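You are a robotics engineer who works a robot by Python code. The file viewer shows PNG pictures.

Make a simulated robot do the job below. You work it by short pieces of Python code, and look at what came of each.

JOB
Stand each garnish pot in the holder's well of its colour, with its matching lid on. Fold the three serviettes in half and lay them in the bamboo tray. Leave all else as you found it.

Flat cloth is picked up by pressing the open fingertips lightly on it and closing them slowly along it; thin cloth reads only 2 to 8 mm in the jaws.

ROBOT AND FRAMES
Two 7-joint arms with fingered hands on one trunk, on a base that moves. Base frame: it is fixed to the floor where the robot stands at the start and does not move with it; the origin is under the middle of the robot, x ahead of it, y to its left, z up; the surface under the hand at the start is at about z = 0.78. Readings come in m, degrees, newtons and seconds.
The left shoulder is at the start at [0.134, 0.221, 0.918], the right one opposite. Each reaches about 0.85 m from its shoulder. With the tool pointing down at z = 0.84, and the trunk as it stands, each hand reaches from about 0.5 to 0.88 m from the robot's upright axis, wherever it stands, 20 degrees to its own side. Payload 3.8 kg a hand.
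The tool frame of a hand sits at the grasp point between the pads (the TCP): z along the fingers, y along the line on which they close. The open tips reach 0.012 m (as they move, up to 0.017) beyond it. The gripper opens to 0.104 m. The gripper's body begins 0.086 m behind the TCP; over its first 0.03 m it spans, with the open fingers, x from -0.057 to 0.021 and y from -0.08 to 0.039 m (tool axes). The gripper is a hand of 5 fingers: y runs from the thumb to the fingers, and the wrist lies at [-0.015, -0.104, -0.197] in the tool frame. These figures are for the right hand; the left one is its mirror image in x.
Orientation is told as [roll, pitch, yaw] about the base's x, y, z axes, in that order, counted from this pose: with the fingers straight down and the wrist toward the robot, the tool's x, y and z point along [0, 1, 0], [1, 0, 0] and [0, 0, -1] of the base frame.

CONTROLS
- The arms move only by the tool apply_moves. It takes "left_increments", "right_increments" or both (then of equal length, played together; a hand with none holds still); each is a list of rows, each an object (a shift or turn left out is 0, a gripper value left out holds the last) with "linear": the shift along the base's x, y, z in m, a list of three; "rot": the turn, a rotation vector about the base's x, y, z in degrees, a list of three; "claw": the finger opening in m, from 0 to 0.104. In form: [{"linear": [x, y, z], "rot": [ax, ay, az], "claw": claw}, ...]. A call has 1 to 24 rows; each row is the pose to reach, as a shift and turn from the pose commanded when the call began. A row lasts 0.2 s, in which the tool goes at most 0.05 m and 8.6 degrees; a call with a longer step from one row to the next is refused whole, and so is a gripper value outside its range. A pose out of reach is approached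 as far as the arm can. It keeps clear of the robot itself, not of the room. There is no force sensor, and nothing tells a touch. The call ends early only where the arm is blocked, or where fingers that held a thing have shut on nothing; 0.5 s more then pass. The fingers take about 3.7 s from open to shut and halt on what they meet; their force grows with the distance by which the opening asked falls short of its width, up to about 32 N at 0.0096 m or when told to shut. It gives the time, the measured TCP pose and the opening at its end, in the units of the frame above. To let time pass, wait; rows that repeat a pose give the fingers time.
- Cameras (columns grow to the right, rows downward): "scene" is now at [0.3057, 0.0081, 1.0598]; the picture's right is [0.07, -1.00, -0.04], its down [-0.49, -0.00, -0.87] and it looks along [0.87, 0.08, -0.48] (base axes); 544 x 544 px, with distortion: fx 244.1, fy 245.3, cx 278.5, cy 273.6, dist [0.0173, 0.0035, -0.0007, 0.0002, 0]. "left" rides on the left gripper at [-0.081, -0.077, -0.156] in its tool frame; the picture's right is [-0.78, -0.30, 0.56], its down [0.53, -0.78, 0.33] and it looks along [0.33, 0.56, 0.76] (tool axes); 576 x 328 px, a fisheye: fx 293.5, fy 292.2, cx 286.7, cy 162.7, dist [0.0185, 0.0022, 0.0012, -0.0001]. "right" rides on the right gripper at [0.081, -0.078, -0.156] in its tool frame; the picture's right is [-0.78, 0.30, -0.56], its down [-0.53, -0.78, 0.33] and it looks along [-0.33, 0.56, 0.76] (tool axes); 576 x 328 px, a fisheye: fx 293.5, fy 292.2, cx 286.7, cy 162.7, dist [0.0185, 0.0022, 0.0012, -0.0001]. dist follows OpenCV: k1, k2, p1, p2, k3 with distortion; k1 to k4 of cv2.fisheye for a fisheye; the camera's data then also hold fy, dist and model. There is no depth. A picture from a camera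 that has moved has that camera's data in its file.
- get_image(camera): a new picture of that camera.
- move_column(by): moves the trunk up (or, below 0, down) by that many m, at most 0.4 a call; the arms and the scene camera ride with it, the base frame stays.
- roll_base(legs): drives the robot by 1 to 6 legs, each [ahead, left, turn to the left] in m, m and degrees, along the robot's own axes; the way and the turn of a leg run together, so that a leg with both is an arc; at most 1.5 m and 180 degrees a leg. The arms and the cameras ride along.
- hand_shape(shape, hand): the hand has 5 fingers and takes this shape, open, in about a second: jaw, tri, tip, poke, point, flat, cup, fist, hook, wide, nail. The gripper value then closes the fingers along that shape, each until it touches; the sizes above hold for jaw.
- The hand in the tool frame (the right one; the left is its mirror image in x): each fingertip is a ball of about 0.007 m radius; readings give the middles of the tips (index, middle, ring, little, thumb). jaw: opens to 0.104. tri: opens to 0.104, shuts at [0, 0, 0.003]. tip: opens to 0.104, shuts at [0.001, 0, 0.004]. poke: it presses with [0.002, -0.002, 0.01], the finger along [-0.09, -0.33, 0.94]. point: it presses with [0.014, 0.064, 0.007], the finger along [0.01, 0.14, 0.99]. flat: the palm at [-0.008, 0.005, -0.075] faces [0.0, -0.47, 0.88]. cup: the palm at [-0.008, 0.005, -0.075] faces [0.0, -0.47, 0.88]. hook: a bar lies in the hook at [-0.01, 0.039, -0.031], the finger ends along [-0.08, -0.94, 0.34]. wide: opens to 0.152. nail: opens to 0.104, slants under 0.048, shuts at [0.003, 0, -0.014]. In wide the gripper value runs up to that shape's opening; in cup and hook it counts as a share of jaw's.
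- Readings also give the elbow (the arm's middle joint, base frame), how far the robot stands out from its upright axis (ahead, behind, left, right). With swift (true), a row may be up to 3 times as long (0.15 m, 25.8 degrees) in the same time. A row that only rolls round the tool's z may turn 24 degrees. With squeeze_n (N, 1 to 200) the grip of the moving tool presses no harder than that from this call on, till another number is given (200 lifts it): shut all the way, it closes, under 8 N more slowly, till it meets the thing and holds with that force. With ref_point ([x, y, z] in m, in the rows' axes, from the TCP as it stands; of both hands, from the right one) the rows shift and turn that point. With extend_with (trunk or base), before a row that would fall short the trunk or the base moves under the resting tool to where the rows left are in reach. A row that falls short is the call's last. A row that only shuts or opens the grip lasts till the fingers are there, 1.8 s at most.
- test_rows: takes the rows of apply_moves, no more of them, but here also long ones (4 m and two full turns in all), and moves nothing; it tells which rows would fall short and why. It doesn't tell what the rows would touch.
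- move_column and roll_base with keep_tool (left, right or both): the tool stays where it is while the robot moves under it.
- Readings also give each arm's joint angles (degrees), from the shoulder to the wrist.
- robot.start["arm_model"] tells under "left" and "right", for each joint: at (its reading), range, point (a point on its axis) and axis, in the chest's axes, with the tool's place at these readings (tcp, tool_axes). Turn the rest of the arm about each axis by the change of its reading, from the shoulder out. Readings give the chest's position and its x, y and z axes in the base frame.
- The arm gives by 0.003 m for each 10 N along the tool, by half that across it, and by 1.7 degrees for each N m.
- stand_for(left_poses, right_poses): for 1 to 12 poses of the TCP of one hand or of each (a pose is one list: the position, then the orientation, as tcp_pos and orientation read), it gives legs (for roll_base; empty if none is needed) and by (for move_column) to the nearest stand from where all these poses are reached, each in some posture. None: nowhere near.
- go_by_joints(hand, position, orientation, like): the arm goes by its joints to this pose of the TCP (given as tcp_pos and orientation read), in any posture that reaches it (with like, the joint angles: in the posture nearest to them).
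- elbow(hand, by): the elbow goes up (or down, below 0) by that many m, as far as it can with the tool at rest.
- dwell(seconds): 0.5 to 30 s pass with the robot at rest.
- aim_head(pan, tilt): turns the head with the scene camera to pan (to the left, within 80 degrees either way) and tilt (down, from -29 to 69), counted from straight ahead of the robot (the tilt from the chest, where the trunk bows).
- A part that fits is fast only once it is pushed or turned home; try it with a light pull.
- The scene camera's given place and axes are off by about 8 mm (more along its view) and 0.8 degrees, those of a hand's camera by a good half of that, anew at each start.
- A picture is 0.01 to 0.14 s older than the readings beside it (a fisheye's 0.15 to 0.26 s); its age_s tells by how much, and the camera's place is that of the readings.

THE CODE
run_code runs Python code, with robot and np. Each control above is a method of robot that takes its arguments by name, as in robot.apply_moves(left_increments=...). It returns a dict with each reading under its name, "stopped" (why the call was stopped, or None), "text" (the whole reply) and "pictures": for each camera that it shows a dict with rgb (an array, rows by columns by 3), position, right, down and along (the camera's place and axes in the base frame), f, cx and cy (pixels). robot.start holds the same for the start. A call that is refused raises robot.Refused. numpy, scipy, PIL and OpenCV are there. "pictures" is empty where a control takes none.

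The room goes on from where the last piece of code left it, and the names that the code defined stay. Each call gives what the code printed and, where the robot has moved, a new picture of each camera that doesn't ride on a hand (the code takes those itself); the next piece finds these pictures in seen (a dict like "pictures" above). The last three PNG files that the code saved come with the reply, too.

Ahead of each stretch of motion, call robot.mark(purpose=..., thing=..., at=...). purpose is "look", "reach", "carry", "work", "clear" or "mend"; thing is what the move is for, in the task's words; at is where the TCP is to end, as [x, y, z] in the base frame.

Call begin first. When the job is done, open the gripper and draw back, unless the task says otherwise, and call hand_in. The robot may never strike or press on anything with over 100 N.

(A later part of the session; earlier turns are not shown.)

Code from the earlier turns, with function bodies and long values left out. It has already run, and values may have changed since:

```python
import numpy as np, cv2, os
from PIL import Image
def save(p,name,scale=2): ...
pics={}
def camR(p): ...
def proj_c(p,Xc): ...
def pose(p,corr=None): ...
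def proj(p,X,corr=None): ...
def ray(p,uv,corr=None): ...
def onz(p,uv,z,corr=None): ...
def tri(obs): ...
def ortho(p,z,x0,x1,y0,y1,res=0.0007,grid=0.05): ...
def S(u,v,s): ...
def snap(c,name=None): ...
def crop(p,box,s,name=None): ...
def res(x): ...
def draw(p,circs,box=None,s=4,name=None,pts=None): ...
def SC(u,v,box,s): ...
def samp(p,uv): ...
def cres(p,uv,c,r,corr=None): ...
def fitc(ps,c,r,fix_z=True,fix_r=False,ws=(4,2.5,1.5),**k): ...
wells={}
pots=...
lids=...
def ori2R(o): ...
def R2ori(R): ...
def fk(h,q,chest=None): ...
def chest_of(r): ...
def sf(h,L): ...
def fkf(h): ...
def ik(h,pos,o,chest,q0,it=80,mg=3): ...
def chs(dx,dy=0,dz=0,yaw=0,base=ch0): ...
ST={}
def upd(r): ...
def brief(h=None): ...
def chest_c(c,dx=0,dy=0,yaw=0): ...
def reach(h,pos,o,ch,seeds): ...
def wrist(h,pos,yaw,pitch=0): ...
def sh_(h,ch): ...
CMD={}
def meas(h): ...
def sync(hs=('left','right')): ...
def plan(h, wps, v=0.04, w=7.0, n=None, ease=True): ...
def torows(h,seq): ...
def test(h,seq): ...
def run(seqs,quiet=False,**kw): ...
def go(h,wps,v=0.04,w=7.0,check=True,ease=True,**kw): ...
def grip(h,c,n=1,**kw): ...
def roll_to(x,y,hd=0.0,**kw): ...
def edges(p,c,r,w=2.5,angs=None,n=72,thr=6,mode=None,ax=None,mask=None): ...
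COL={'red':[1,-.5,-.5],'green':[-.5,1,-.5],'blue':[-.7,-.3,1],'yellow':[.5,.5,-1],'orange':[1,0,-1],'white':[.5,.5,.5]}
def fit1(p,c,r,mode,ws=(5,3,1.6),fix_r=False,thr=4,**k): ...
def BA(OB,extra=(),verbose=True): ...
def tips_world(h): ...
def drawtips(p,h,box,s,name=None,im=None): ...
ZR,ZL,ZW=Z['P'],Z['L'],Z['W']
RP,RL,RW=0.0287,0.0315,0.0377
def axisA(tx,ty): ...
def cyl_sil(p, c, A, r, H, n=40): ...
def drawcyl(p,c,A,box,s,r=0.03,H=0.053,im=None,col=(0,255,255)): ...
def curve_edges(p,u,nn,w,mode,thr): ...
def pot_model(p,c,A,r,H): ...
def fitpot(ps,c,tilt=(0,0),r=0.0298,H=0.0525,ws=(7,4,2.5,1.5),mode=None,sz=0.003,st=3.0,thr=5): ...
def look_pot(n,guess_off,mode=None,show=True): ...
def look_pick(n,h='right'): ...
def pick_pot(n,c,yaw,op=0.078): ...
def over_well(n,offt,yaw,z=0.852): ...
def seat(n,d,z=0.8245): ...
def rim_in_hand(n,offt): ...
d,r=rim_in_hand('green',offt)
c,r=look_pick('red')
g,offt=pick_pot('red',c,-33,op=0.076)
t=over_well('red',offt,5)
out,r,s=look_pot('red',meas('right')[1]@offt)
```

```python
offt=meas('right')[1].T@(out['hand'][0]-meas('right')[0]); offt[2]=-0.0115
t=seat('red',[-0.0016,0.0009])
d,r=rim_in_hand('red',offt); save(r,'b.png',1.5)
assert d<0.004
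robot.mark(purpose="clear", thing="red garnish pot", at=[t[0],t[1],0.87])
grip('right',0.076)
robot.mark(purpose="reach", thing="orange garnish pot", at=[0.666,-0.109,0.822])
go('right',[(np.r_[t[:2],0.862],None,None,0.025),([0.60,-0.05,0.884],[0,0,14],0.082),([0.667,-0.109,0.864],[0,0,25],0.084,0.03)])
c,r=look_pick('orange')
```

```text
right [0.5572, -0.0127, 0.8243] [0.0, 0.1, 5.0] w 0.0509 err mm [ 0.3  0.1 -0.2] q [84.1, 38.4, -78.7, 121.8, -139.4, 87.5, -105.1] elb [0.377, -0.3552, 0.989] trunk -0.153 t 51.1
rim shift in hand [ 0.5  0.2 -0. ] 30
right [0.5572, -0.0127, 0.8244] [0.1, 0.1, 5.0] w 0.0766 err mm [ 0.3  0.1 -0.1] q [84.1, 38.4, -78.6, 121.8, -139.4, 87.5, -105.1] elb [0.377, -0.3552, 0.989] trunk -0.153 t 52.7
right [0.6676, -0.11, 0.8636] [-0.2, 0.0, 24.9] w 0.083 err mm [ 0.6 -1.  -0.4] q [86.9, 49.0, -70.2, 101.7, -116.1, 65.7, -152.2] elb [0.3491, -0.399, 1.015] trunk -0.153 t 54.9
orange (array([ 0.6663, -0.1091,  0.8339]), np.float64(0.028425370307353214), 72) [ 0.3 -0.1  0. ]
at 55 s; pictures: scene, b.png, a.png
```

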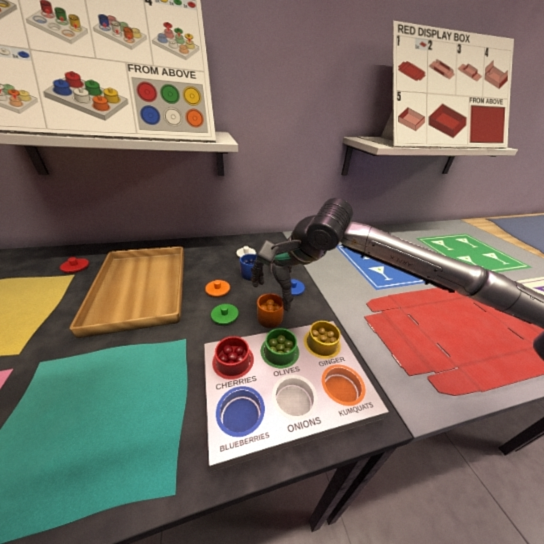

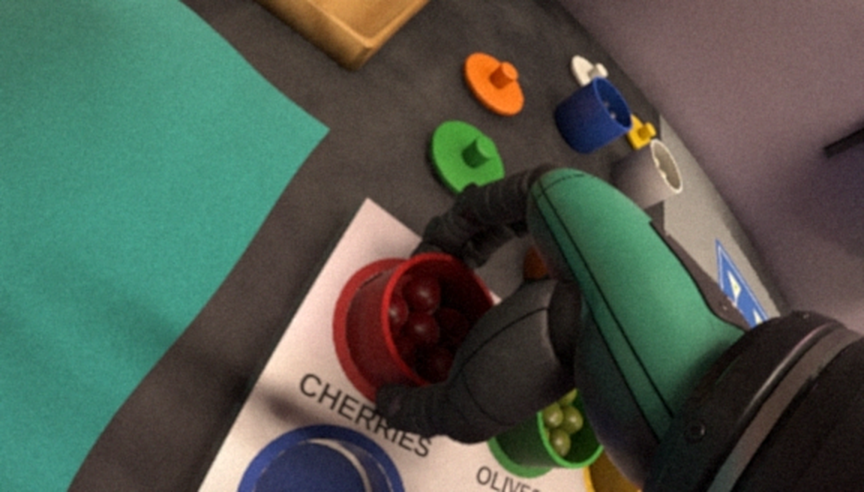

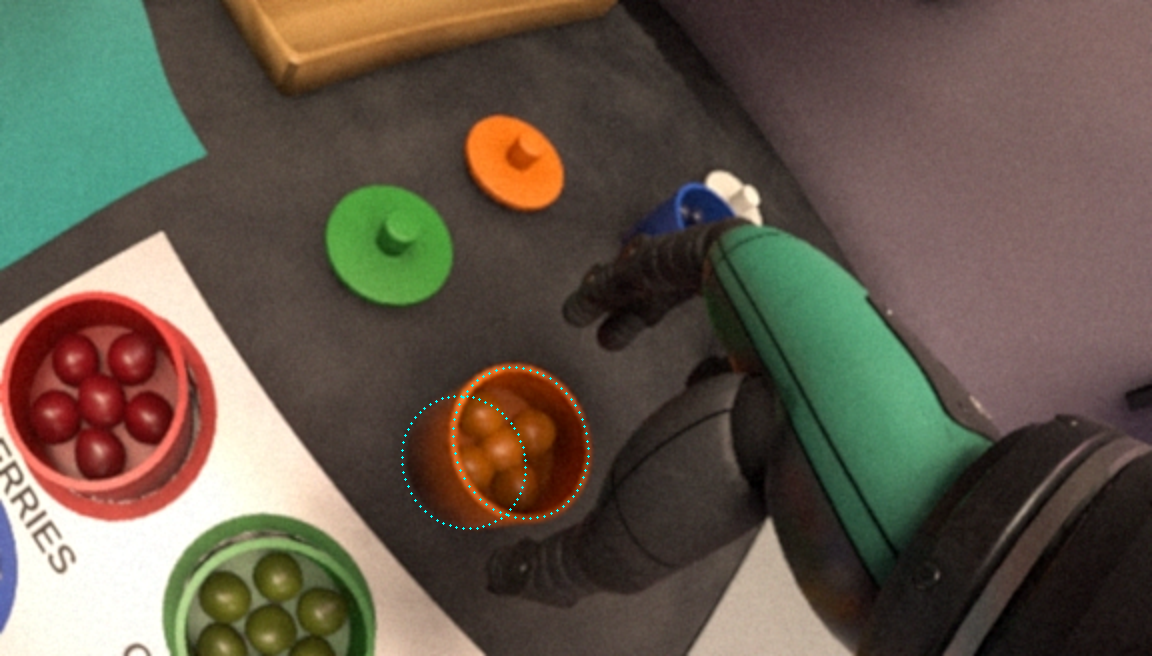

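```python
def tst(h,poses):
    r=robot.test_rows(**{h+'_increments':torows(h,[(np.array(p,float),ori2R(o),None) for p,o in poses])}); return r['text'].split('\n')[0][:330]
for n in ['orange','white','blue']:
    for yaw in [25,35,45]:
        w_=wells[n]; print(n,yaw,tst('right',[([0.58,-0.15,0.89],[0,0,yaw]),([w_[0]+.002,w_[1],0.885],[0,0,yaw]),([w_[0]+.002,w_[1],0.824],[0,0,yaw])]))
for n in ['white','blue']:
    for yaw in [-10,0,10]:
        w_=pots[n]; print('pot',n,yaw,tst('right',[([w_[0]+.003,w_[1],0.865],[0,0,yaw]),([w_[0]+.003,w_[1],0.822],[0,0,yaw])]))
```

```text
orange 25 every row is in reach
orange 35 every row is in reach
orange 45 right hand would fall short: row 2, 3 (row 2: joint 7 at its end (1 is at the shoulder); short by 0.106 m and 2.0 degrees; another posture of the arm reaches the last pose; with extend_with the robot looks for a place from which the rows are in reach)
white 25 right hand would fall short: row 2, 3 (row 2: joint 4 at its end (1 is at the shoulder); short by 0.01 m and 0.0 degrees; the last pose is in reach with the trunk moved by 0.05 m; with extend_with the robot looks for a place from which the rows are in reach)
white 35 every row is in reach
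white 45 right hand would fall short: row 1 (row 1: joint 7 at its end (1 is at the shoulder); short by 0.008 m and 2.0 degrees; another posture of the arm reaches the last pose; with extend_with the robot looks for a place from which the rows are in reach)
blue 25 every row is in reach
blue 35 every row is in reach
blue 45 every row is in reach
pot white -10 every row is in reach
pot white 0 every row is in reach
pot white 10 right hand would fall short: row 1, 2 (row 1: joint 7 at its end (1 is at the shoulder); short by 0.007 m and 0.0 degrees; another posture of the arm reaches the last pose; with extend_with the robot looks for a place from which the rows are in reach)
pot blue -10 every row is in reach
pot blue 0 every row is in reach
pot blue 10 every row is in reach
at 55 s; pictures: scene
```

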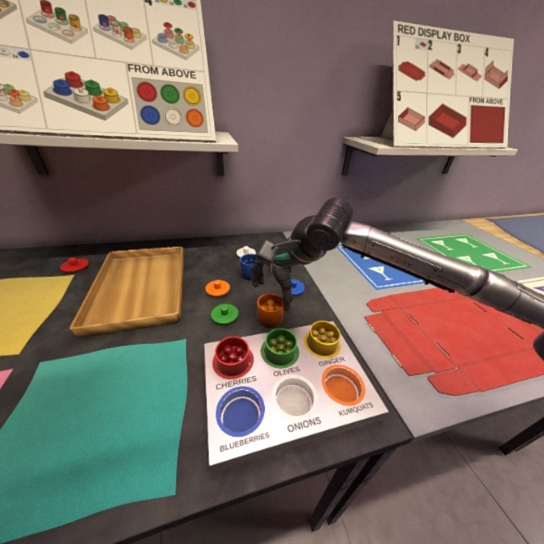

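```python
g,offt=pick_pot('orange',c,25)
offt=np.array([-0.0022,-0.0023,-0.0115])
robot.mark(purpose="carry", thing="orange garnish pot", at=[0.470,-0.196,0.826])
t=over_well('orange',offt,30)
go('right',[(g+[0,0,0.03],None,None,0.02),([0.645,-0.118,0.895],[0,0,26],None,0.03),([0.485,-0.188,0.895],[0,0,30],None,0.04),(t+[0,0,0.012],[0,0,30],None,0.02),(t,[0,0,30],None,0.015)])
out,r,s=look_pot('orange',meas('right')[1]@offt)
```

```text
right [0.6661, -0.1068, 0.8224] [0.2, 0.1, 25.0] w 0.0783 err mm [-0.4  0.5 -0.1] q [83.2, 48.8, -72.1, 101.2, -119.5, 61.4, -151.1] elb [0.3462, -0.3979, 0.9998] trunk -0.153 t 56.1
right [0.6662, -0.1068, 0.8221] [0.2, 0.1, 25.0] w 0.0518 err mm [-0.3  0.5 -0.4] q [83.2, 48.8, -72.1, 101.2, -119.5, 61.4, -151.1] elb [0.3462, -0.3979, 0.9998] trunk -0.153 t 58.0
[[0.0091, 0.0314, 0.0038], [-0.0079, 0.0344, 0.004], [-0.0256, -0.0076, -0.0604], [-0.0358, -0.0079, -0.0651], [0.0008, -0.0354, 0.0027]]
in hand (tool) [ -2.   -2.5 -13.6] 62 76
right [0.4706, -0.193, 0.852] [0.3, 0.2, 30.1] w 0.0516 err mm [-0.5  0.6  0. ] q [75.8, 93.7, -66.3, 143.1, -107.2, 51.9, -154.3] elb [0.1559, -0.4911, 1.0731] trunk -0.153 t 60.8
hand rim [-0.9 -3.4 12.8] bottom [  0.2  -3.7 -39.7] [-1.1  0.4] 55 64 bottom-well [ 1.1 -0.8  7. ]
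scene rim [-3.9  1.1 21. ] bottom [ -2.3  -1.  -31.5] [-1.7  2.3] 70 88 bottom-well [-1.3  1.8 15.2]
both rim [-0.6 -3.2 12.7] bottom [  0.3  -3.9 -39.8] [-0.9  0.7] 102 145 bottom-well [ 1.2 -1.1  6.8]
right red [-2.8 -2.8] r37.0 n52; green [-2.4 -1.5] r37.0 n49; blue [-1.2 -2.9] r37.0 n72; orange [-0.5 -1.1] r37.7 n39
scene red [0.1 0. ] r37.7 n52; green [0.7 0. ] r37.7 n49; yellow [ 0.4 -0. ] r38.0 n37; blue [0.3 0.1] r37.7 n72; orange [ 0.3 -0.1] r37.7 n48
at 61 s; pictures: scene, a.png
```

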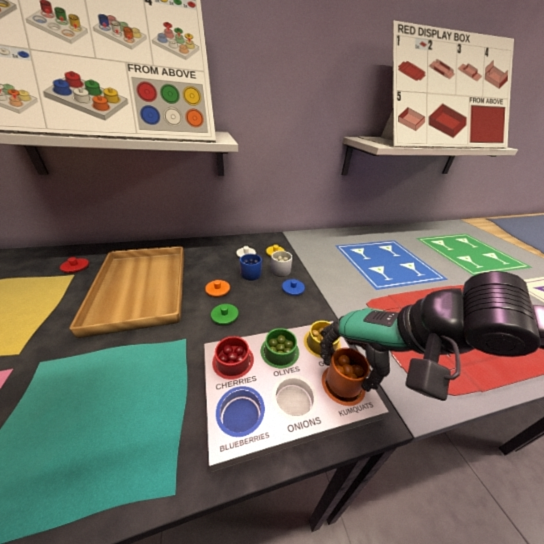

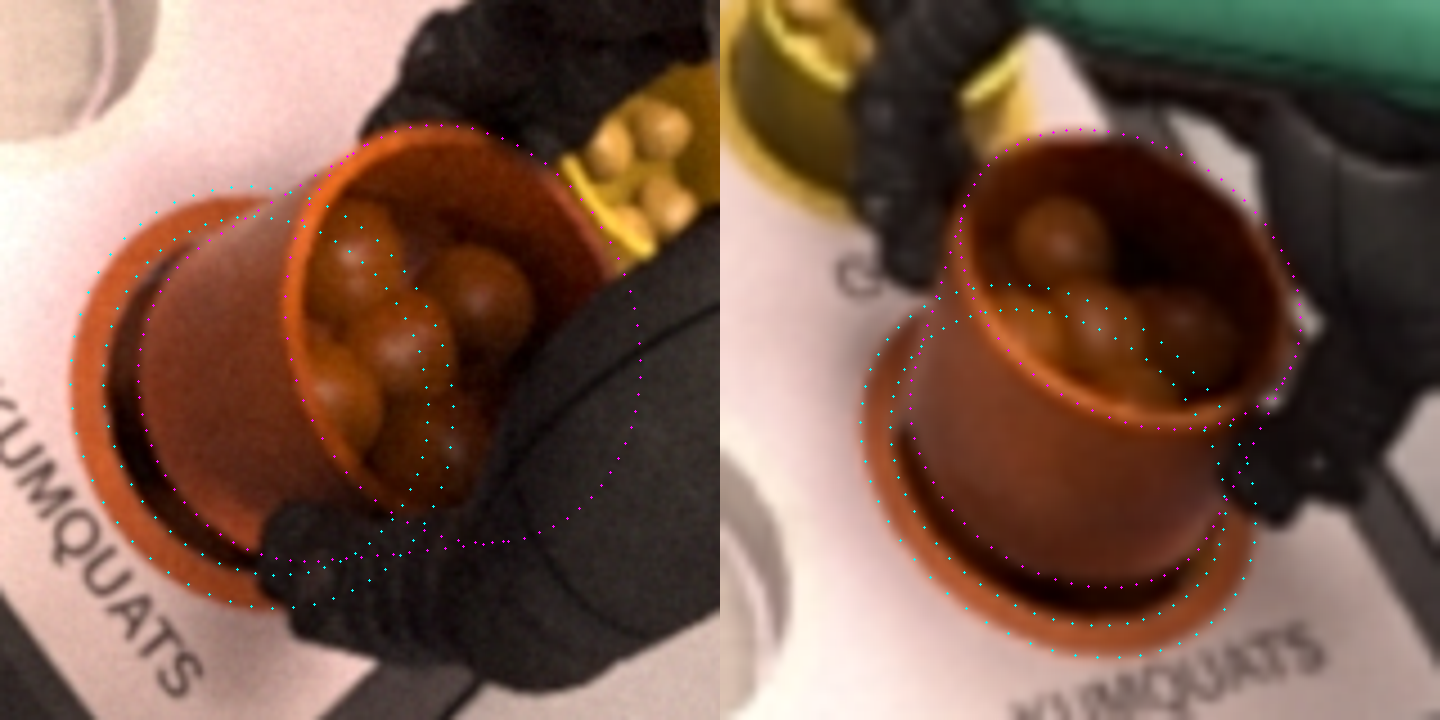

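```python
offt=meas('right')[1].T@(out['hand'][0]-meas('right')[0])
t=seat('orange',[-0.0013,0.0])
d,r=rim_in_hand('orange',offt); save(r,'b.png',1.5)
assert d<0.004
robot.mark(purpose="clear", thing="orange garnish pot", at=[t[0],t[1],0.87])
grip('right',0.072)
robot.mark(purpose="reach", thing="white garnish pot", at=[0.852,-0.184,0.822])
go('right',[(np.r_[t[:2],0.864],None,None,0.025),([0.53,-0.19,0.895],[0,0,24],0.078),([0.79,-0.184,0.885],[0,0,-3],0.084),([0.853,-0.184,0.864],[0,0,-8],0.084,0.03)])
c,r=look_pick('white')
```

```text
right [0.4698, -0.1926, 0.8254] [0.2, 0.1, 30.1] w 0.0512 err mm [0.  1.  0.9] q [72.4, 93.1, -69.0, 142.6, -113.3, 48.6, -152.4] elb [0.1591, -0.491, 1.0701] trunk -0.153 t 62.0
rim shift in hand [ 0.  -0.8  0. ] 31
right [0.4698, -0.1929, 0.825] [0.2, 0.2, 30.1] w 0.0733 err mm [0.  0.7 0.5] q [72.4, 93.1, -69.0, 142.6, -113.4, 48.6, -152.4] elb [0.1589, -0.4912, 1.0689] trunk -0.153 t 63.5
right [0.8522, -0.1835, 0.8647] [0.3, -0.1, -8.0] w 0.0845 err mm [-0.8  0.5  0.7] q [96.5, 18.6, -69.8, 39.1, -125.8, 62.6, -149.7] elb [0.427, -0.2631, 1.0391] trunk -0.153 t 66.8
white (array([ 0.854 , -0.1848,  0.8339]), np.float64(0.028914868661168217), 72) [ 2.7 -0.7  0. ]
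at 67 s; pictures: scene, b.png, a.png
```

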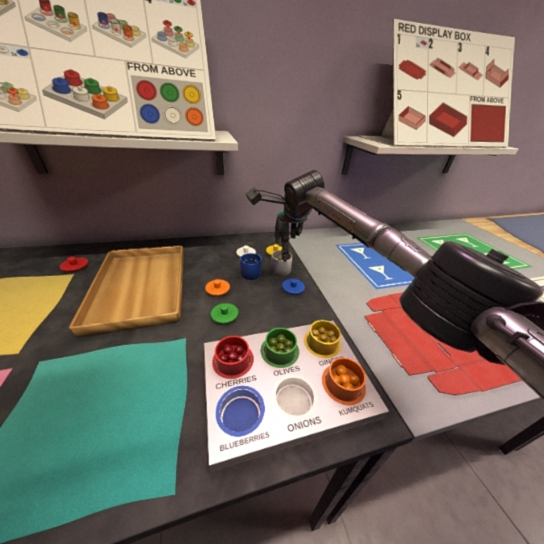

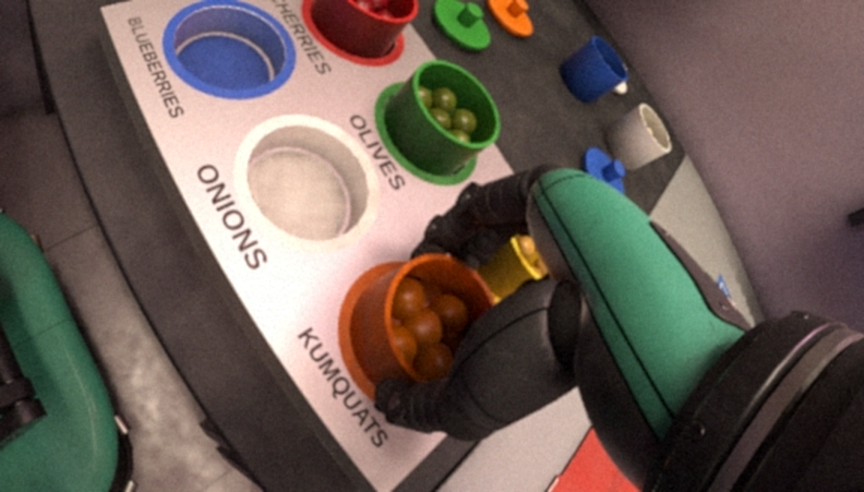

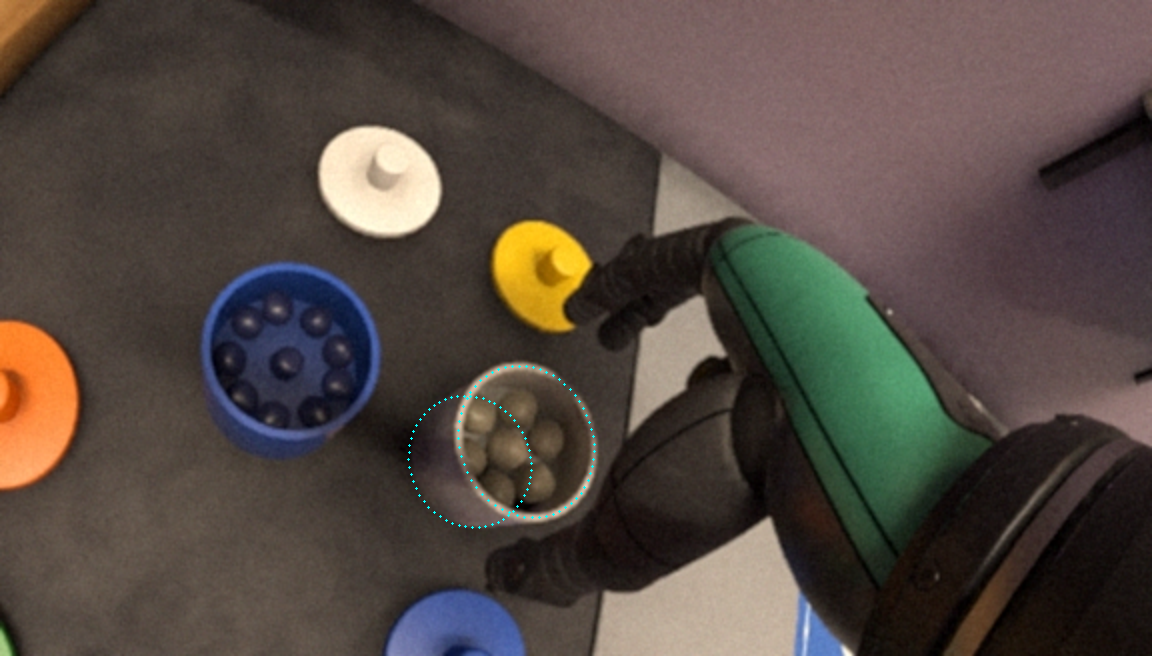

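```python
g,offt=pick_pot('white',c-[0.001,0,0],-8)
offt=np.array([-0.0022,-0.0023,-0.0115])
robot.mark(purpose="carry", thing="white garnish pot", at=[0.467,-0.106,0.826])
t=over_well('white',offt,38)
go('right',[(g+[0,0,0.025],None,None,0.02),([0.81,-0.18,0.885],[0,0,-3],None,0.03),([0.62,-0.14,0.90],[0,0,22],None,0.04),([0.482,-0.108,0.895],[0,0,38],None,0.04),(t+[0,0,0.012],[0,0,38],None,0.02),(t,[0,0,38],None,0.015)])
out,r,s=look_pot('white',meas('right')[1]@offt)
```

```text
right [0.855, -0.1831, 0.8221] [0.0, 0.0, -8.0] w 0.0775 err mm [ 0.8  0.3 -0.4] q [93.6, 16.6, -71.0, 35.0, -126.2, 57.9, -150.1] elb [0.427, -0.2529, 1.0241] trunk -0.153 t 68.0
right [0.8552, -0.1831, 0.8226] [0.0, 0.0, -8.0] w 0.0519 err mm [1.  0.3 0.1] q [93.6, 16.6, -71.0, 35.1, -126.3, 57.9, -150.0] elb [0.427, -0.2529, 1.0241] trunk -0.153 t 69.9
[[0.0085, 0.0318, 0.0036], [-0.0089, 0.033, 0.0039], [-0.0249, -0.007, -0.0607], [-0.0363, -0.0085, -0.0662], [-0.0001, -0.0362, 0.004]]
in hand (tool) [ -0.6  -2.3 -15.7] 62 83
right [0.4688, -0.1036, 0.8512] [-0.2, 0.2, 37.9] w 0.0518 err mm [ 0.6  0.4 -0.8] q [77.2, 74.0, -66.6, 143.1, -115.9, 62.8, -146.1] elb [0.244, -0.47, 1.028] trunk -0.153 t 73.5
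hand rim [-7.7 -2.3 21.7] bottom [-11.   -3.2 -30.7] [3.6 0.9] 66 80 bottom-well [-9.4 -0.5 15.2]
scene rim [-8.9  2.1 27.7] bottom [-12.    3.2 -24.7] [ 3.3 -1.3] 78 91 bottom-well [-10.4   5.9  21.2]
both rim [ 0.3 -1.7 11. ] bottom [  0.5  -1.8 -41.5] [-0.2  0.1] 117 162 bottom-well [2.1 0.9 4.4]
right red [-4.2 -1.9] r36.4 n41; blue [-1.8 -2.1] r36.9 n72
scene red [0.1 0.2] r37.6 n52; blue [0.2 0.2] r37.6 n72
at 74 s; pictures: scene, a.png
```

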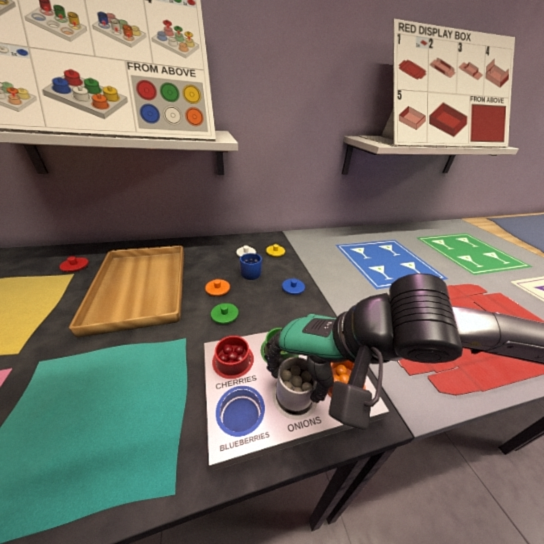

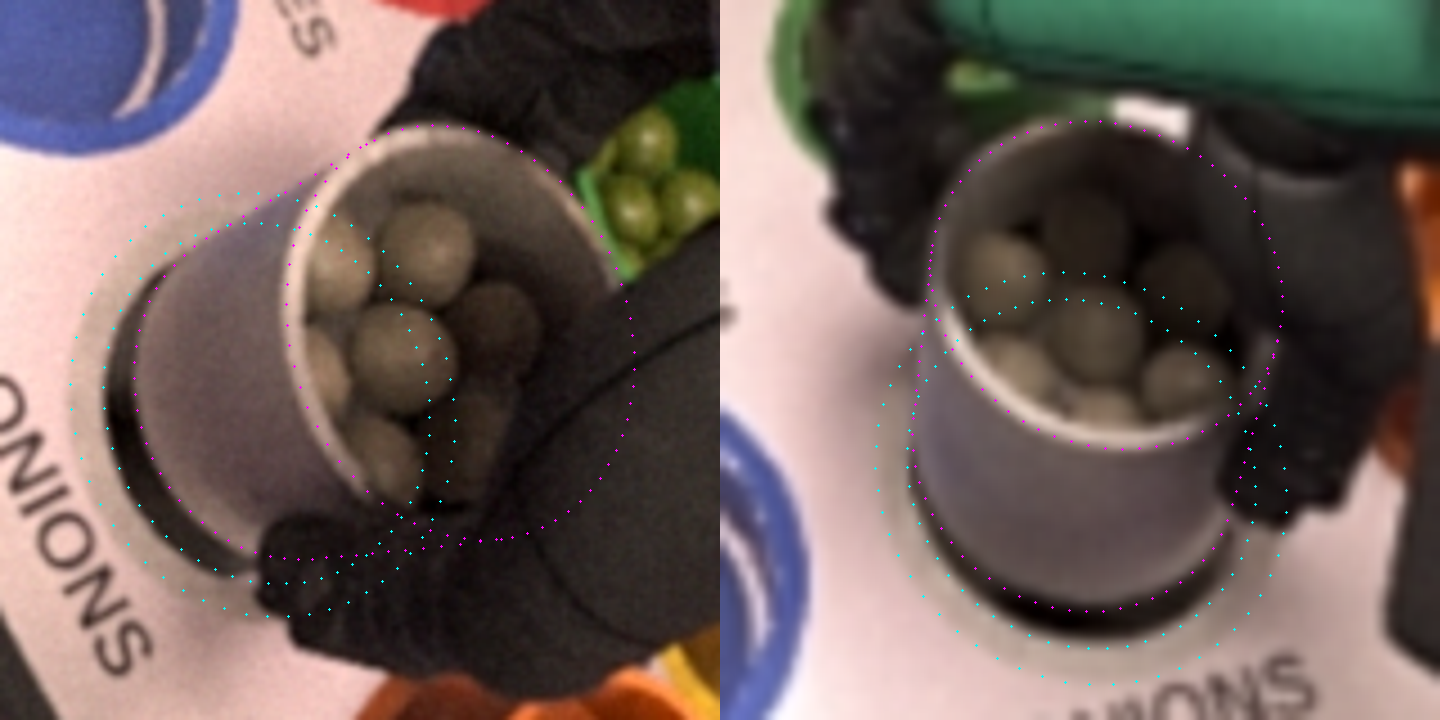

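```python
for p in (r,s):
    t_=pose(p)[1]; w_=wells['white']; a0=np.degrees(np.arctan2(t_[1]-w_[1],t_[0]-w_[0]))
    o=fit1(p,w_,0.0315,[.5,.5,.5],ws=(3,2,1.5),fix_r=True,angs=a0+np.linspace(-65,65,40),thr=8); print(p['cam'],np.round((o[0]-w_)*1e3,1),o[2])
    c_,A,bt,n1,n2=fitpot([p],out['both'][0],mode=None,thr=3,sz=0.0002,st=0.3,ws=(2.5,1.5)); print('  pot',np.round((bt-w_)*1e3,1),'rel',np.round((bt-o[0])*1e3,1),n1,n2)
```

```text
right [-1.  -1.2  0. ] 36
  pot [1.5 0.7 5.3] rel [2.6 1.8 5.3] 70 84
scene [0.7 0.  0. ] 40
  pot [2.3 1.8 4.4] rel [1.6 1.7 4.4] 66 86
at 74 s; pictures: none, as the robot has not moved
```

```python
offt=meas('right')[1].T@(out['both'][0]-meas('right')[0])
t=seat('white',[-0.0019,-0.0017])
d,r=rim_in_hand('white',offt); save(r,'b.png',1.5)
assert d<0.004
robot.mark(purpose="clear", thing="white garnish pot", at=[t[0],t[1],0.87])
grip('right',0.072)
robot.mark(purpose="reach", thing="blue garnish pot", at=[0.850,-0.093,0.822])
go('right',[(np.r_[t[:2],0.864],None,None,0.025),([0.53,-0.103,0.895],[0,0,31],0.078),([0.79,-0.094,0.885],[0,0,4],0.084),([0.850,-0.093,0.864],[0,0,0],0.084,0.03)])
c,r=look_pick('blue')
```

```text
right [0.467, -0.1052, 0.8241] [-0.2, 0.2, 37.9] w 0.0517 err mm [ 0.7  0.5 -0.4] q [73.5, 74.5, -69.1, 142.8, -121.4, 59.6, -145.6] elb [0.2389, -0.4709, 1.0219] trunk -0.153 t 74.7
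rim shift in hand [-0.4  0.3  0. ] 36
right [0.4671, -0.1052, 0.8238] [-0.2, 0.2, 37.9] w 0.0721 err mm [ 0.8  0.5 -0.7] q [73.5, 74.4, -69.1, 142.8, -121.5, 59.6, -145.6] elb [0.2402, -0.4709, 1.0221] trunk -0.153 t 76.2
right [0.8509, -0.0933, 0.8624] [0.0, 0.0, 0.1] w 0.0843 err mm [ 0.9 -0.3 -1.6] q [97.4, 8.7, -70.5, 33.5, -124.8, 60.9, -153.3] elb [0.4341, -0.2132, 1.043] trunk -0.153 t 79.8
blue (array([ 0.8495, -0.0936,  0.8339]), np.float64(0.028445572153810106), 63) [ 1.2 -0.6  0. ]
at 80 s; pictures: scene, b.png, a.png
```

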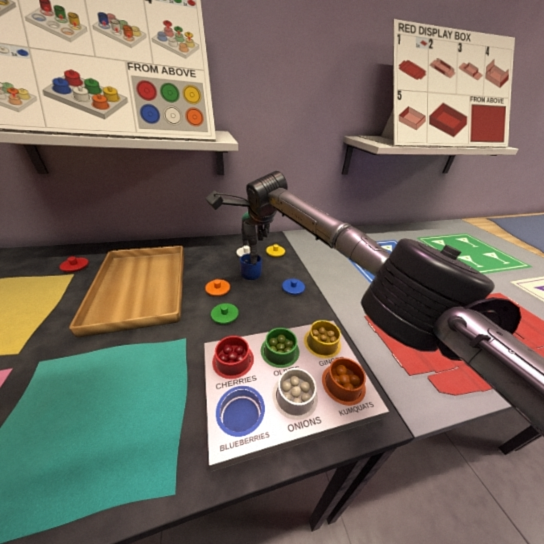

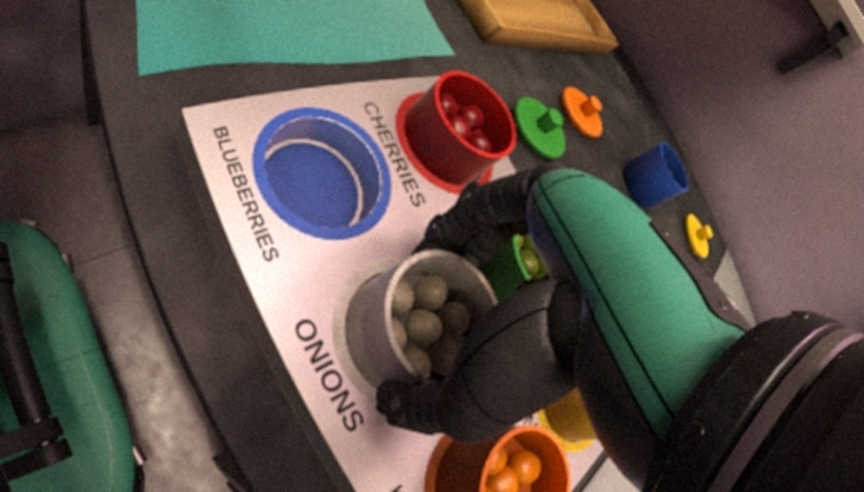

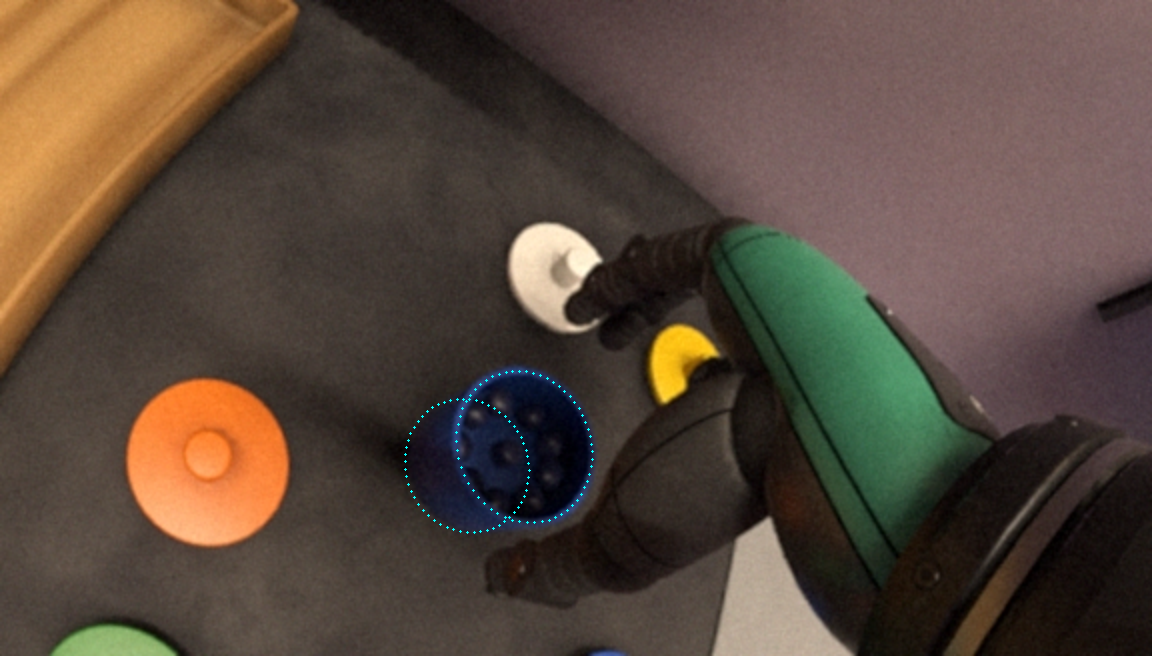

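```python
g,offt=pick_pot('blue',c,0)
offt=np.array([-0.0018,-0.0015,-0.0115])
robot.mark(purpose="carry", thing="blue garnish pot", at=[0.465,-0.017,0.826])
t=over_well('blue',offt,35)+[-0.001,-0.0005,0]
go('right',[(g+[0,0,0.025],None,None,0.02),([0.81,-0.085,0.885],[0,0,4],None,0.03),([0.62,-0.045,0.90],[0,0,22],None,0.04),([0.48,-0.018,0.895],[0,0,35],None,0.04),(t+[0,0,0.012],[0,0,35],None,0.02),(t,[0,0,35],None,0.015)])
out,r,s=look_pot('blue',meas('right')[1]@offt)
for p in (r,s):
    c_,A,bt,n1,n2=fitpot([p],np.r_[out['both'][0][:2],meas('right')[0][2]+0.0113],mode=-np.array(COL['blue']),thr=3,sz=0.0002,st=0.3,ws=(2.5,1.5)); print('  pot',np.round((bt-wells['blue'])*1e3,1),n1,n2)
```

```text
right [0.8507, -0.0919, 0.8228] [-0.1, -0.1, 0.2] w 0.0779 err mm [0.2 0.2 0.3] q [94.2, 8.0, -71.7, 32.2, -125.5, 57.0, -152.6] elb [0.4329, -0.2089, 1.0259] trunk -0.153 t 81.1
right [0.8509, -0.0919, 0.823] [-0.1, -0.1, 0.2] w 0.0524 err mm [0.4 0.2 0.5] q [94.2, 8.1, -71.7, 32.3, -125.5, 56.9, -152.5] elb [0.4329, -0.2089, 1.0259] trunk -0.153 t 83.4
[[0.0084, 0.0333, 0.0035], [-0.0093, 0.0345, 0.0039], [-0.025, -0.007, -0.0617], [-0.0359, -0.0078, -0.0671], [-0.0004, -0.0351, 0.0035]]
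in hand (tool) [ -0.3  -2.1 -14.7] 48 74
right [0.4647, -0.0155, 0.8524] [-0.1, 0.0, 34.9] w 0.0522 err mm [0.3 0.2 0.4] q [81.5, 51.6, -72.4, 140.1, -127.8, 76.8, -128.2] elb [0.3351, -0.4081, 0.996] trunk -0.153 t 87.1
hand rim [-0.1 -1.5 11. ] bottom [ -0.3  -1.8 -41.5] [0.2 0.3] 53 66 bottom-well [-0.3 -0.6  5.6]
scene rim [-0.7 -0.3 14.3] bottom [  0.4  -4.5 -38. ] [-1.2  4.6] 37 51 bottom-well [ 0.3 -3.3  9.1]
both rim [-0.  -1.4 11. ] bottom [ -0.2  -1.9 -41.5] [0.2 0.6] 72 106 bottom-well [-0.2 -0.7  5.6]
right blue [-0.  -1.3] r37.7 n36
scene orange [0.8 0.1] r38.1 n33
  pot [-0.4 -0.5  5.8] 53 66
  pot [1.2 0.9 5.9] 34 49
at 87 s; pictures: scene, a.png
```

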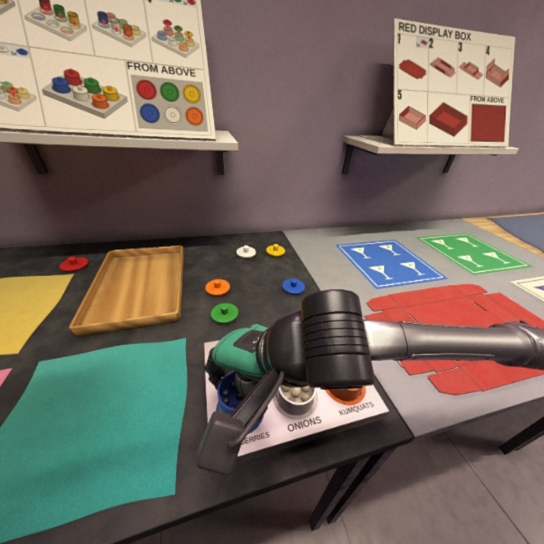

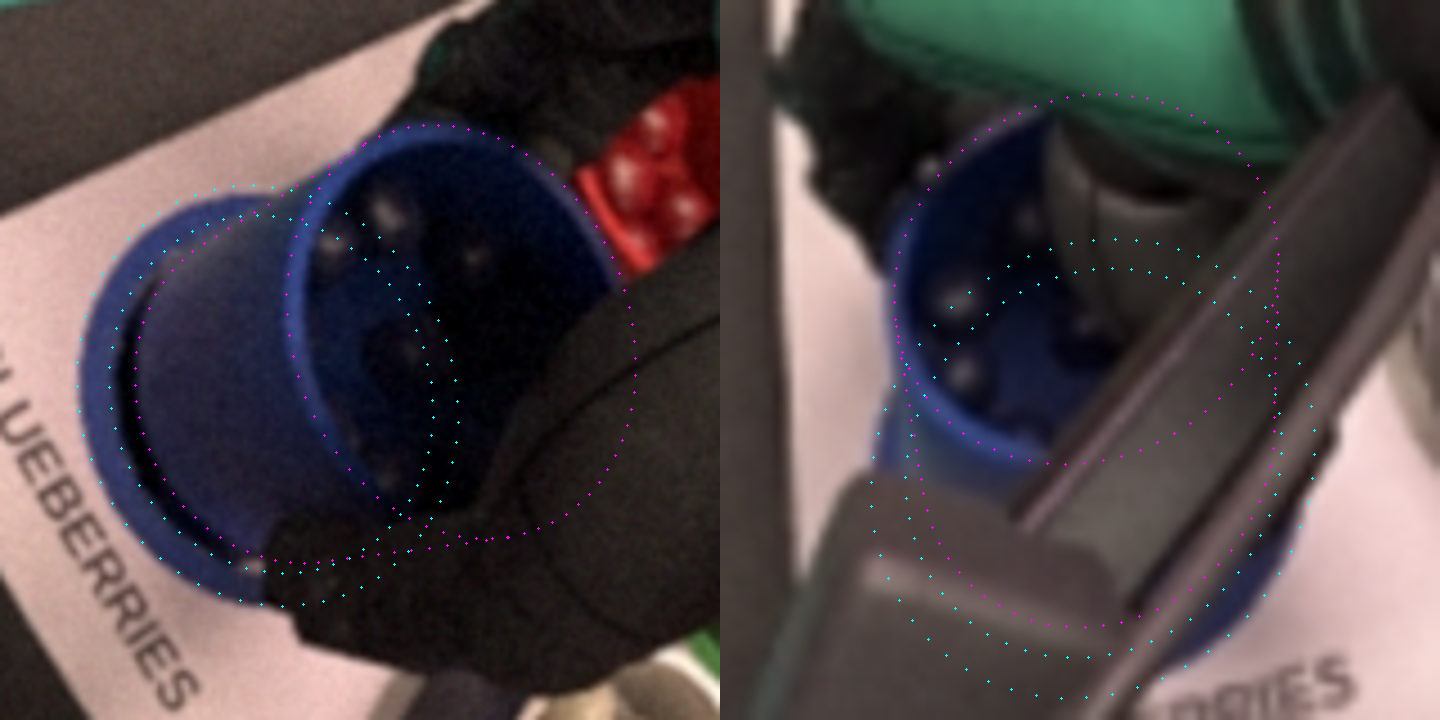

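```python
offt=meas('right')[1].T@(out['both'][0]-meas('right')[0])
t=seat('blue',[0.0002,-0.0007])
d,r=rim_in_hand('blue',offt)
assert d<0.004
robot.mark(purpose="clear", thing="blue garnish pot", at=[t[0],t[1],0.87])
grip('right',0.072)
robot.mark(purpose="reach", thing="green lid", at=[0.696,-0.008,0.805])
go('right',[(np.r_[t[:2],0.864],None,0.072,0.025),([0.53,-0.014,0.885],[0,0,31],0.062,0.035),([0.66,-0.009,0.87],[0,0,22],0.046,0.03),([0.696,-0.008,0.832],[0,0,20],0.036,0.02)])
def look_lid(n,h='right',z=None):
    r=snap(h); c=np.r_[lids[n][:2],ZL if z is None else z]; o=fit1(r,c,RL,-np.array(COL[n])); print(n,o[:3],np.round((o[0]-c)*1e3,1))
    bx=(190,130,380,320) if h=='right' else (196,130,386,320)
    im=draw(r,[(o[0],o[1]),(o[0]+[0,0,0.019],0.008),(o[0]+[0,0,0.002],0.008)],bx,4); drawtips(r,h,bx,4,im=im)
    s=snap('scene'); u=proj(s,o[0]+[0,0,0.01])[0].astype(int); b2=(u[0]-38,u[1]-38,u[0]+38,u[1]+38)
    im2=draw(s,[(o[0],o[1]),(o[0]+[0,0,0.019],0.008)],b2,10); drawtips(s,h,b2,10,im=im2)
    Image.fromarray(np.hstack([im,im2])).save('a.png'); return o[0],r
c,r=look_lid('green'); print(ST['right_fingertips'])
```

```text
right [0.4646, -0.0165, 0.8246] [-0.1, 0.1, 34.9] w 0.0522 err mm [-0.  -0.1  0.1] q [78.3, 52.3, -75.3, 139.6, -133.0, 74.0, -128.1] elb [0.3281, -0.41, 0.985] trunk -0.153 t 88.4
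rim shift in hand [-0.3  0.2  0. ] 39
right [0.4646, -0.0164, 0.825] [-0.1, 0.0, 34.9] w 0.0727 err mm [-0.   0.   0.5] q [78.4, 52.2, -75.3, 139.6, -133.0, 74.0, -128.1] elb [0.3291, -0.41, 0.9851] trunk -0.153 t 89.9
right [0.6955, -0.0076, 0.8318] [0.0, -0.1, 19.9] w 0.0377 err mm [-0.5  0.4 -0.2] q [86.7, 29.7, -73.5, 89.7, -128.2, 68.2, -139.7] elb [0.4011, -0.3159, 0.9939] trunk -0.153 t 92.7
green (array([ 0.6952, -0.0071,  0.7889]), np.float64(0.0310169572126032), 61) [-0.   0.6  0. ]
[[0.0082, 0.0253, 0.0044], [-0.0088, 0.0259, 0.0047], [-0.0252, -0.0076, -0.0556], [-0.0355, -0.0075, -0.0617], [0.0, -0.0253, 0.0028]]
at 93 s; pictures: scene, a.png
```

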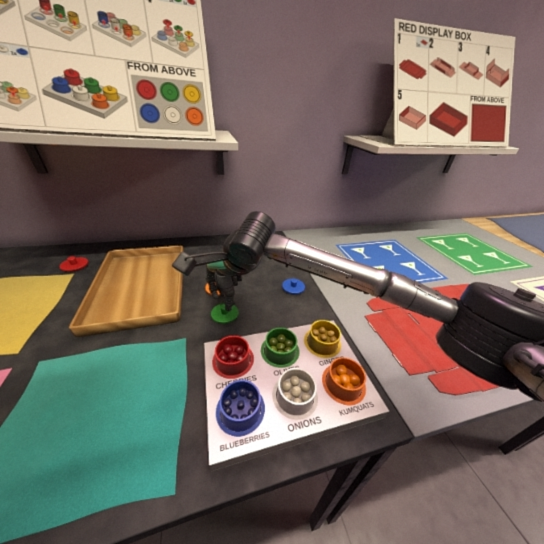

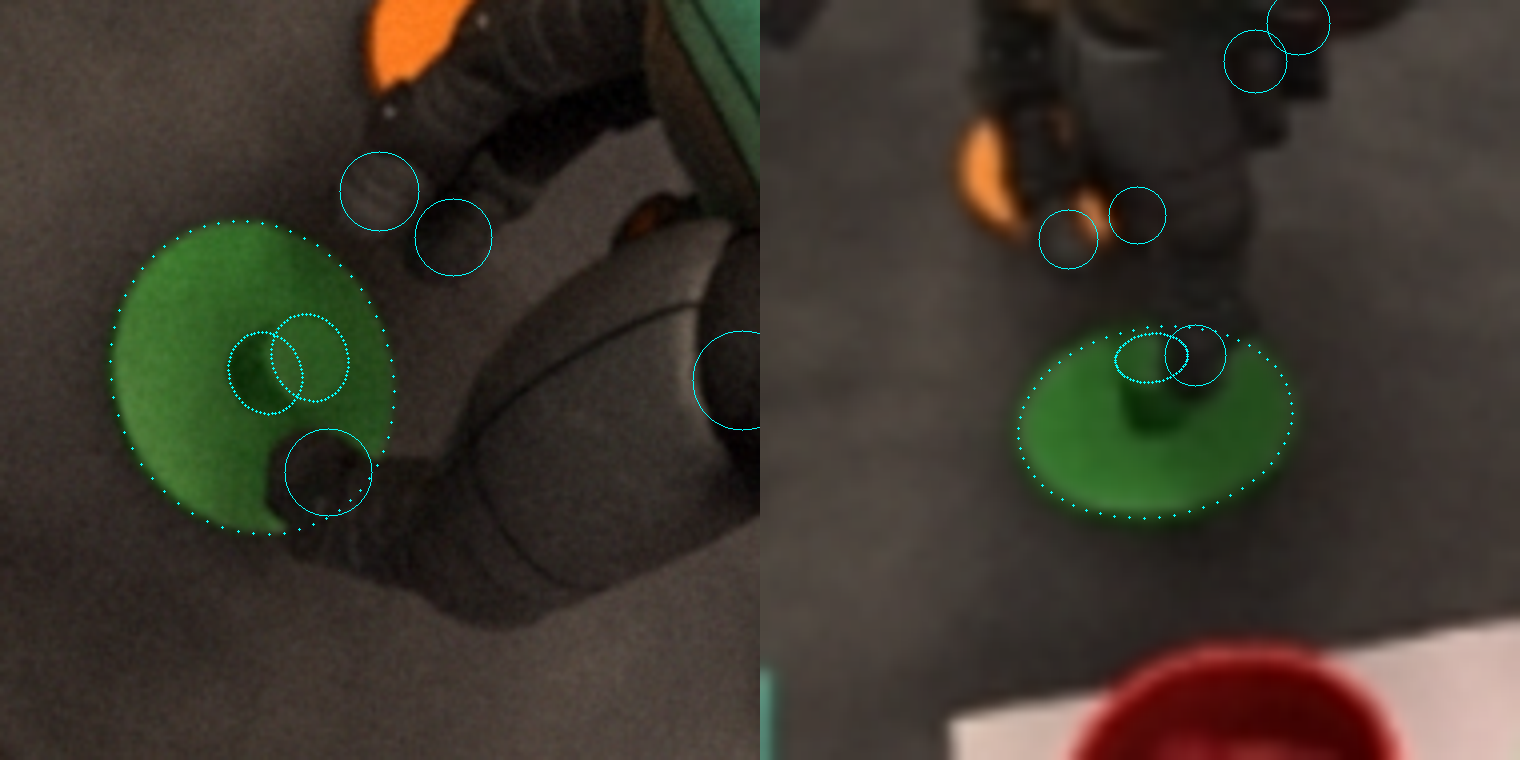

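```python
def pick_lid(n,c,yaw,h='right',z=0.8055,sq=10):
    sync([h]); R=ori2R([0,0,yaw]); g=np.r_[c[:2],z]-R@[-0.001 if h=='right' else 0.001,0.0,0]
    go(h,[(g+[0,0,0.010],[0,0,yaw],0.033,0.012),(g,None,0.030,0.007)],ease=False)
    r1=snap(h)
    grip(h,0.0,squeeze_n=sq); print(ST[h+'_fingertips'])
    r2=snap(h); p_,R_=meas(h); ims=[]
    bx=(200,140,350,290) if h=='right' else (226,140,376,290)
    for r in(r1,r2):
        o=fit1(r,np.r_[c[:2],ZL],RL,-np.array(COL[n]),fix_r=True); print('lid in tool',np.round(R_.T@(o[0]-p_)*1e3,1),o[2])
        ims.append(draw(r,[(o[0],RL),(o[0]+[0,0,0.019],0.008)],bx,5))
    drawtips(r2,h,bx,5,im=ims[1]); Image.fromarray(np.hstack(ims)).save('a.png')
    return g,R_.T@(o[0]-p_)
g,offt=pick_lid('green',c,20)
```

```text
right [0.6948, -0.0061, 0.8063] [-0.1, -0.1, 19.9] w 0.0314 err mm [-0.1  0.1  0.8] q [84.7, 29.4, -74.9, 89.0, -130.3, 65.7, -138.8] elb [0.3991, -0.315, 0.9842] trunk -0.153 t 94.5
right [0.695, -0.0059, 0.8064] [-0.1, -0.1, 19.9] w 0.0116 err mm [0.1 0.3 0.9] q [84.7, 29.4, -74.9, 88.9, -130.3, 65.7, -138.8] elb [0.3991, -0.315, 0.9842] trunk -0.153 t 96.6
[[0.0081, 0.0071, 0.0031], [-0.009, 0.0118, 0.0031], [-0.0248, -0.0066, -0.0596], [-0.0359, -0.0074, -0.0671], [0.0005, -0.0137, 0.0019]]
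lid in tool [-2.8 -0.3 17.5] 35
lid in tool [-3.3 -2.  17.5] 34
at 97 s; pictures: scene, a.png
```

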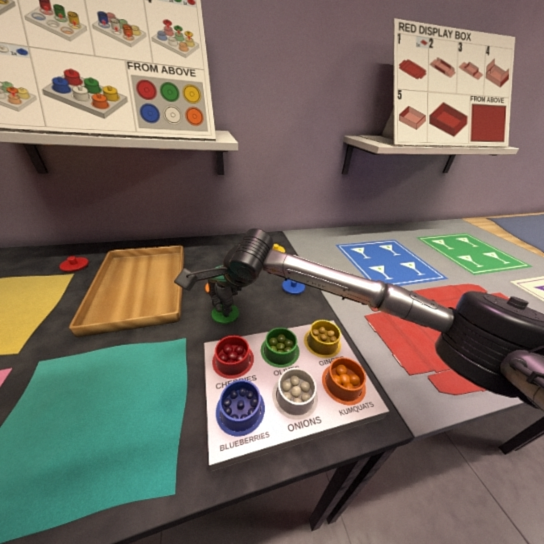

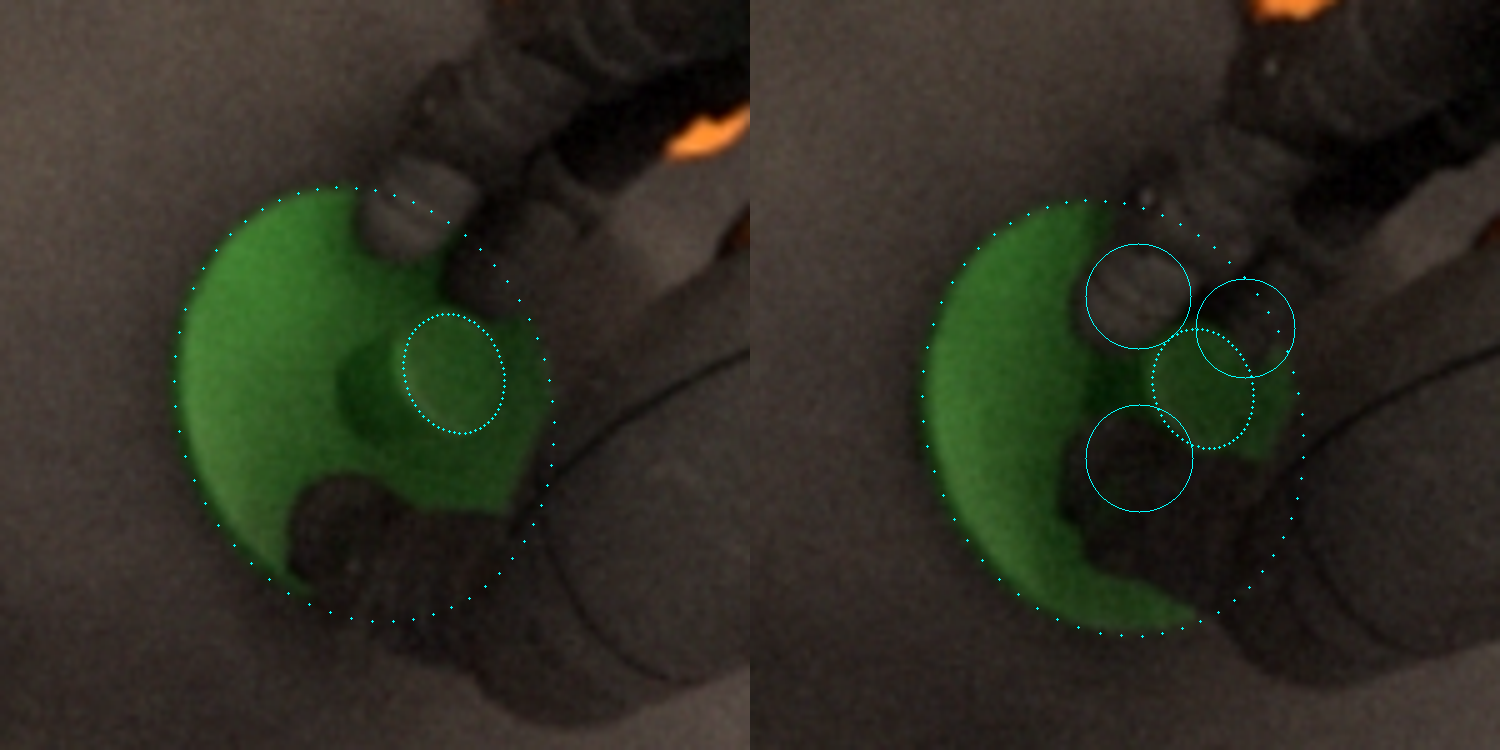

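```python
ZP=0.8363
inwell={n:np.r_[wells[n][:2],ZP] for n in wells}
s=snap('scene')
for n in wells:
    o=fit1(s,inwell[n],RP,'ridge'); print(n,np.round((o[0]-inwell[n])*1e3,1),round(o[1]*1e3,1),o[2])
robot.mark(purpose="carry", thing="green lid", at=[0.557,-0.104,0.856])
offt=np.array([-0.0017,-0.0019,0.0175])
t=np.r_[wells['green'][:2]-(ori2R([0,0,20])@offt)[:2],0.895]
go('right',[(g+[0,0,0.012],None,None,0.01),(g+[-0.012,-0.008,0.055],None,None,0.025),([0.62,-0.06,0.895],None,None,0.035),(t,None,None,0.03)])
r=snap('right'); s=snap('scene'); pics['gl_r']=r; pics['gl_s']=s
p_,R_=meas('right')
o=fit1(r,inwell['green'],RP,'ridge'); print(o[:3],np.round((o[0]-inwell['green'])*1e3,1))
lc=p_+R_@offt
a=draw(r,[(o[0],RP),(lc,0.031),(lc+[0,0,0.019],0.008)],(160,140,360,300),5); u=proj(s,lc)[0].astype(int)
b=draw(s,[(o[0],RP),(lc,0.031),(lc+[0,0,0.019],0.008)],(u[0]-35,u[1]-30,u[0]+35,u[1]+50),10)
Image.fromarray(np.hstack([a,b])).save('a.png')
```

```text
red [0.1 0.8 0. ] 29.1 50
green [ 0.9 -1.4  0. ] 29.5 63
yellow [ 0.8 -1.3  0. ] 28.9 69
blue [ 1.1 -0.1  0. ] 30.0 52
white [-0.4 -0.3  0. ] 28.8 72
orange [ 0.7 -0.6  0. ] 29.2 61
right [0.5584, -0.101, 0.8959] [-0.1, 0.2, 19.8] w 0.0097 err mm [0.2 0.5 0.9] q [86.3, 59.0, -66.0, 127.7, -118.6, 77.0, -132.8] elb [0.313, -0.4329, 1.0239] trunk -0.153 t 98.9
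(array([ 0.5548, -0.1044,  0.8363]), np.float64(0.02803119297279086), 30) [-2.2 -0.6  0. ]
at 99 s; pictures: scene, a.png
```

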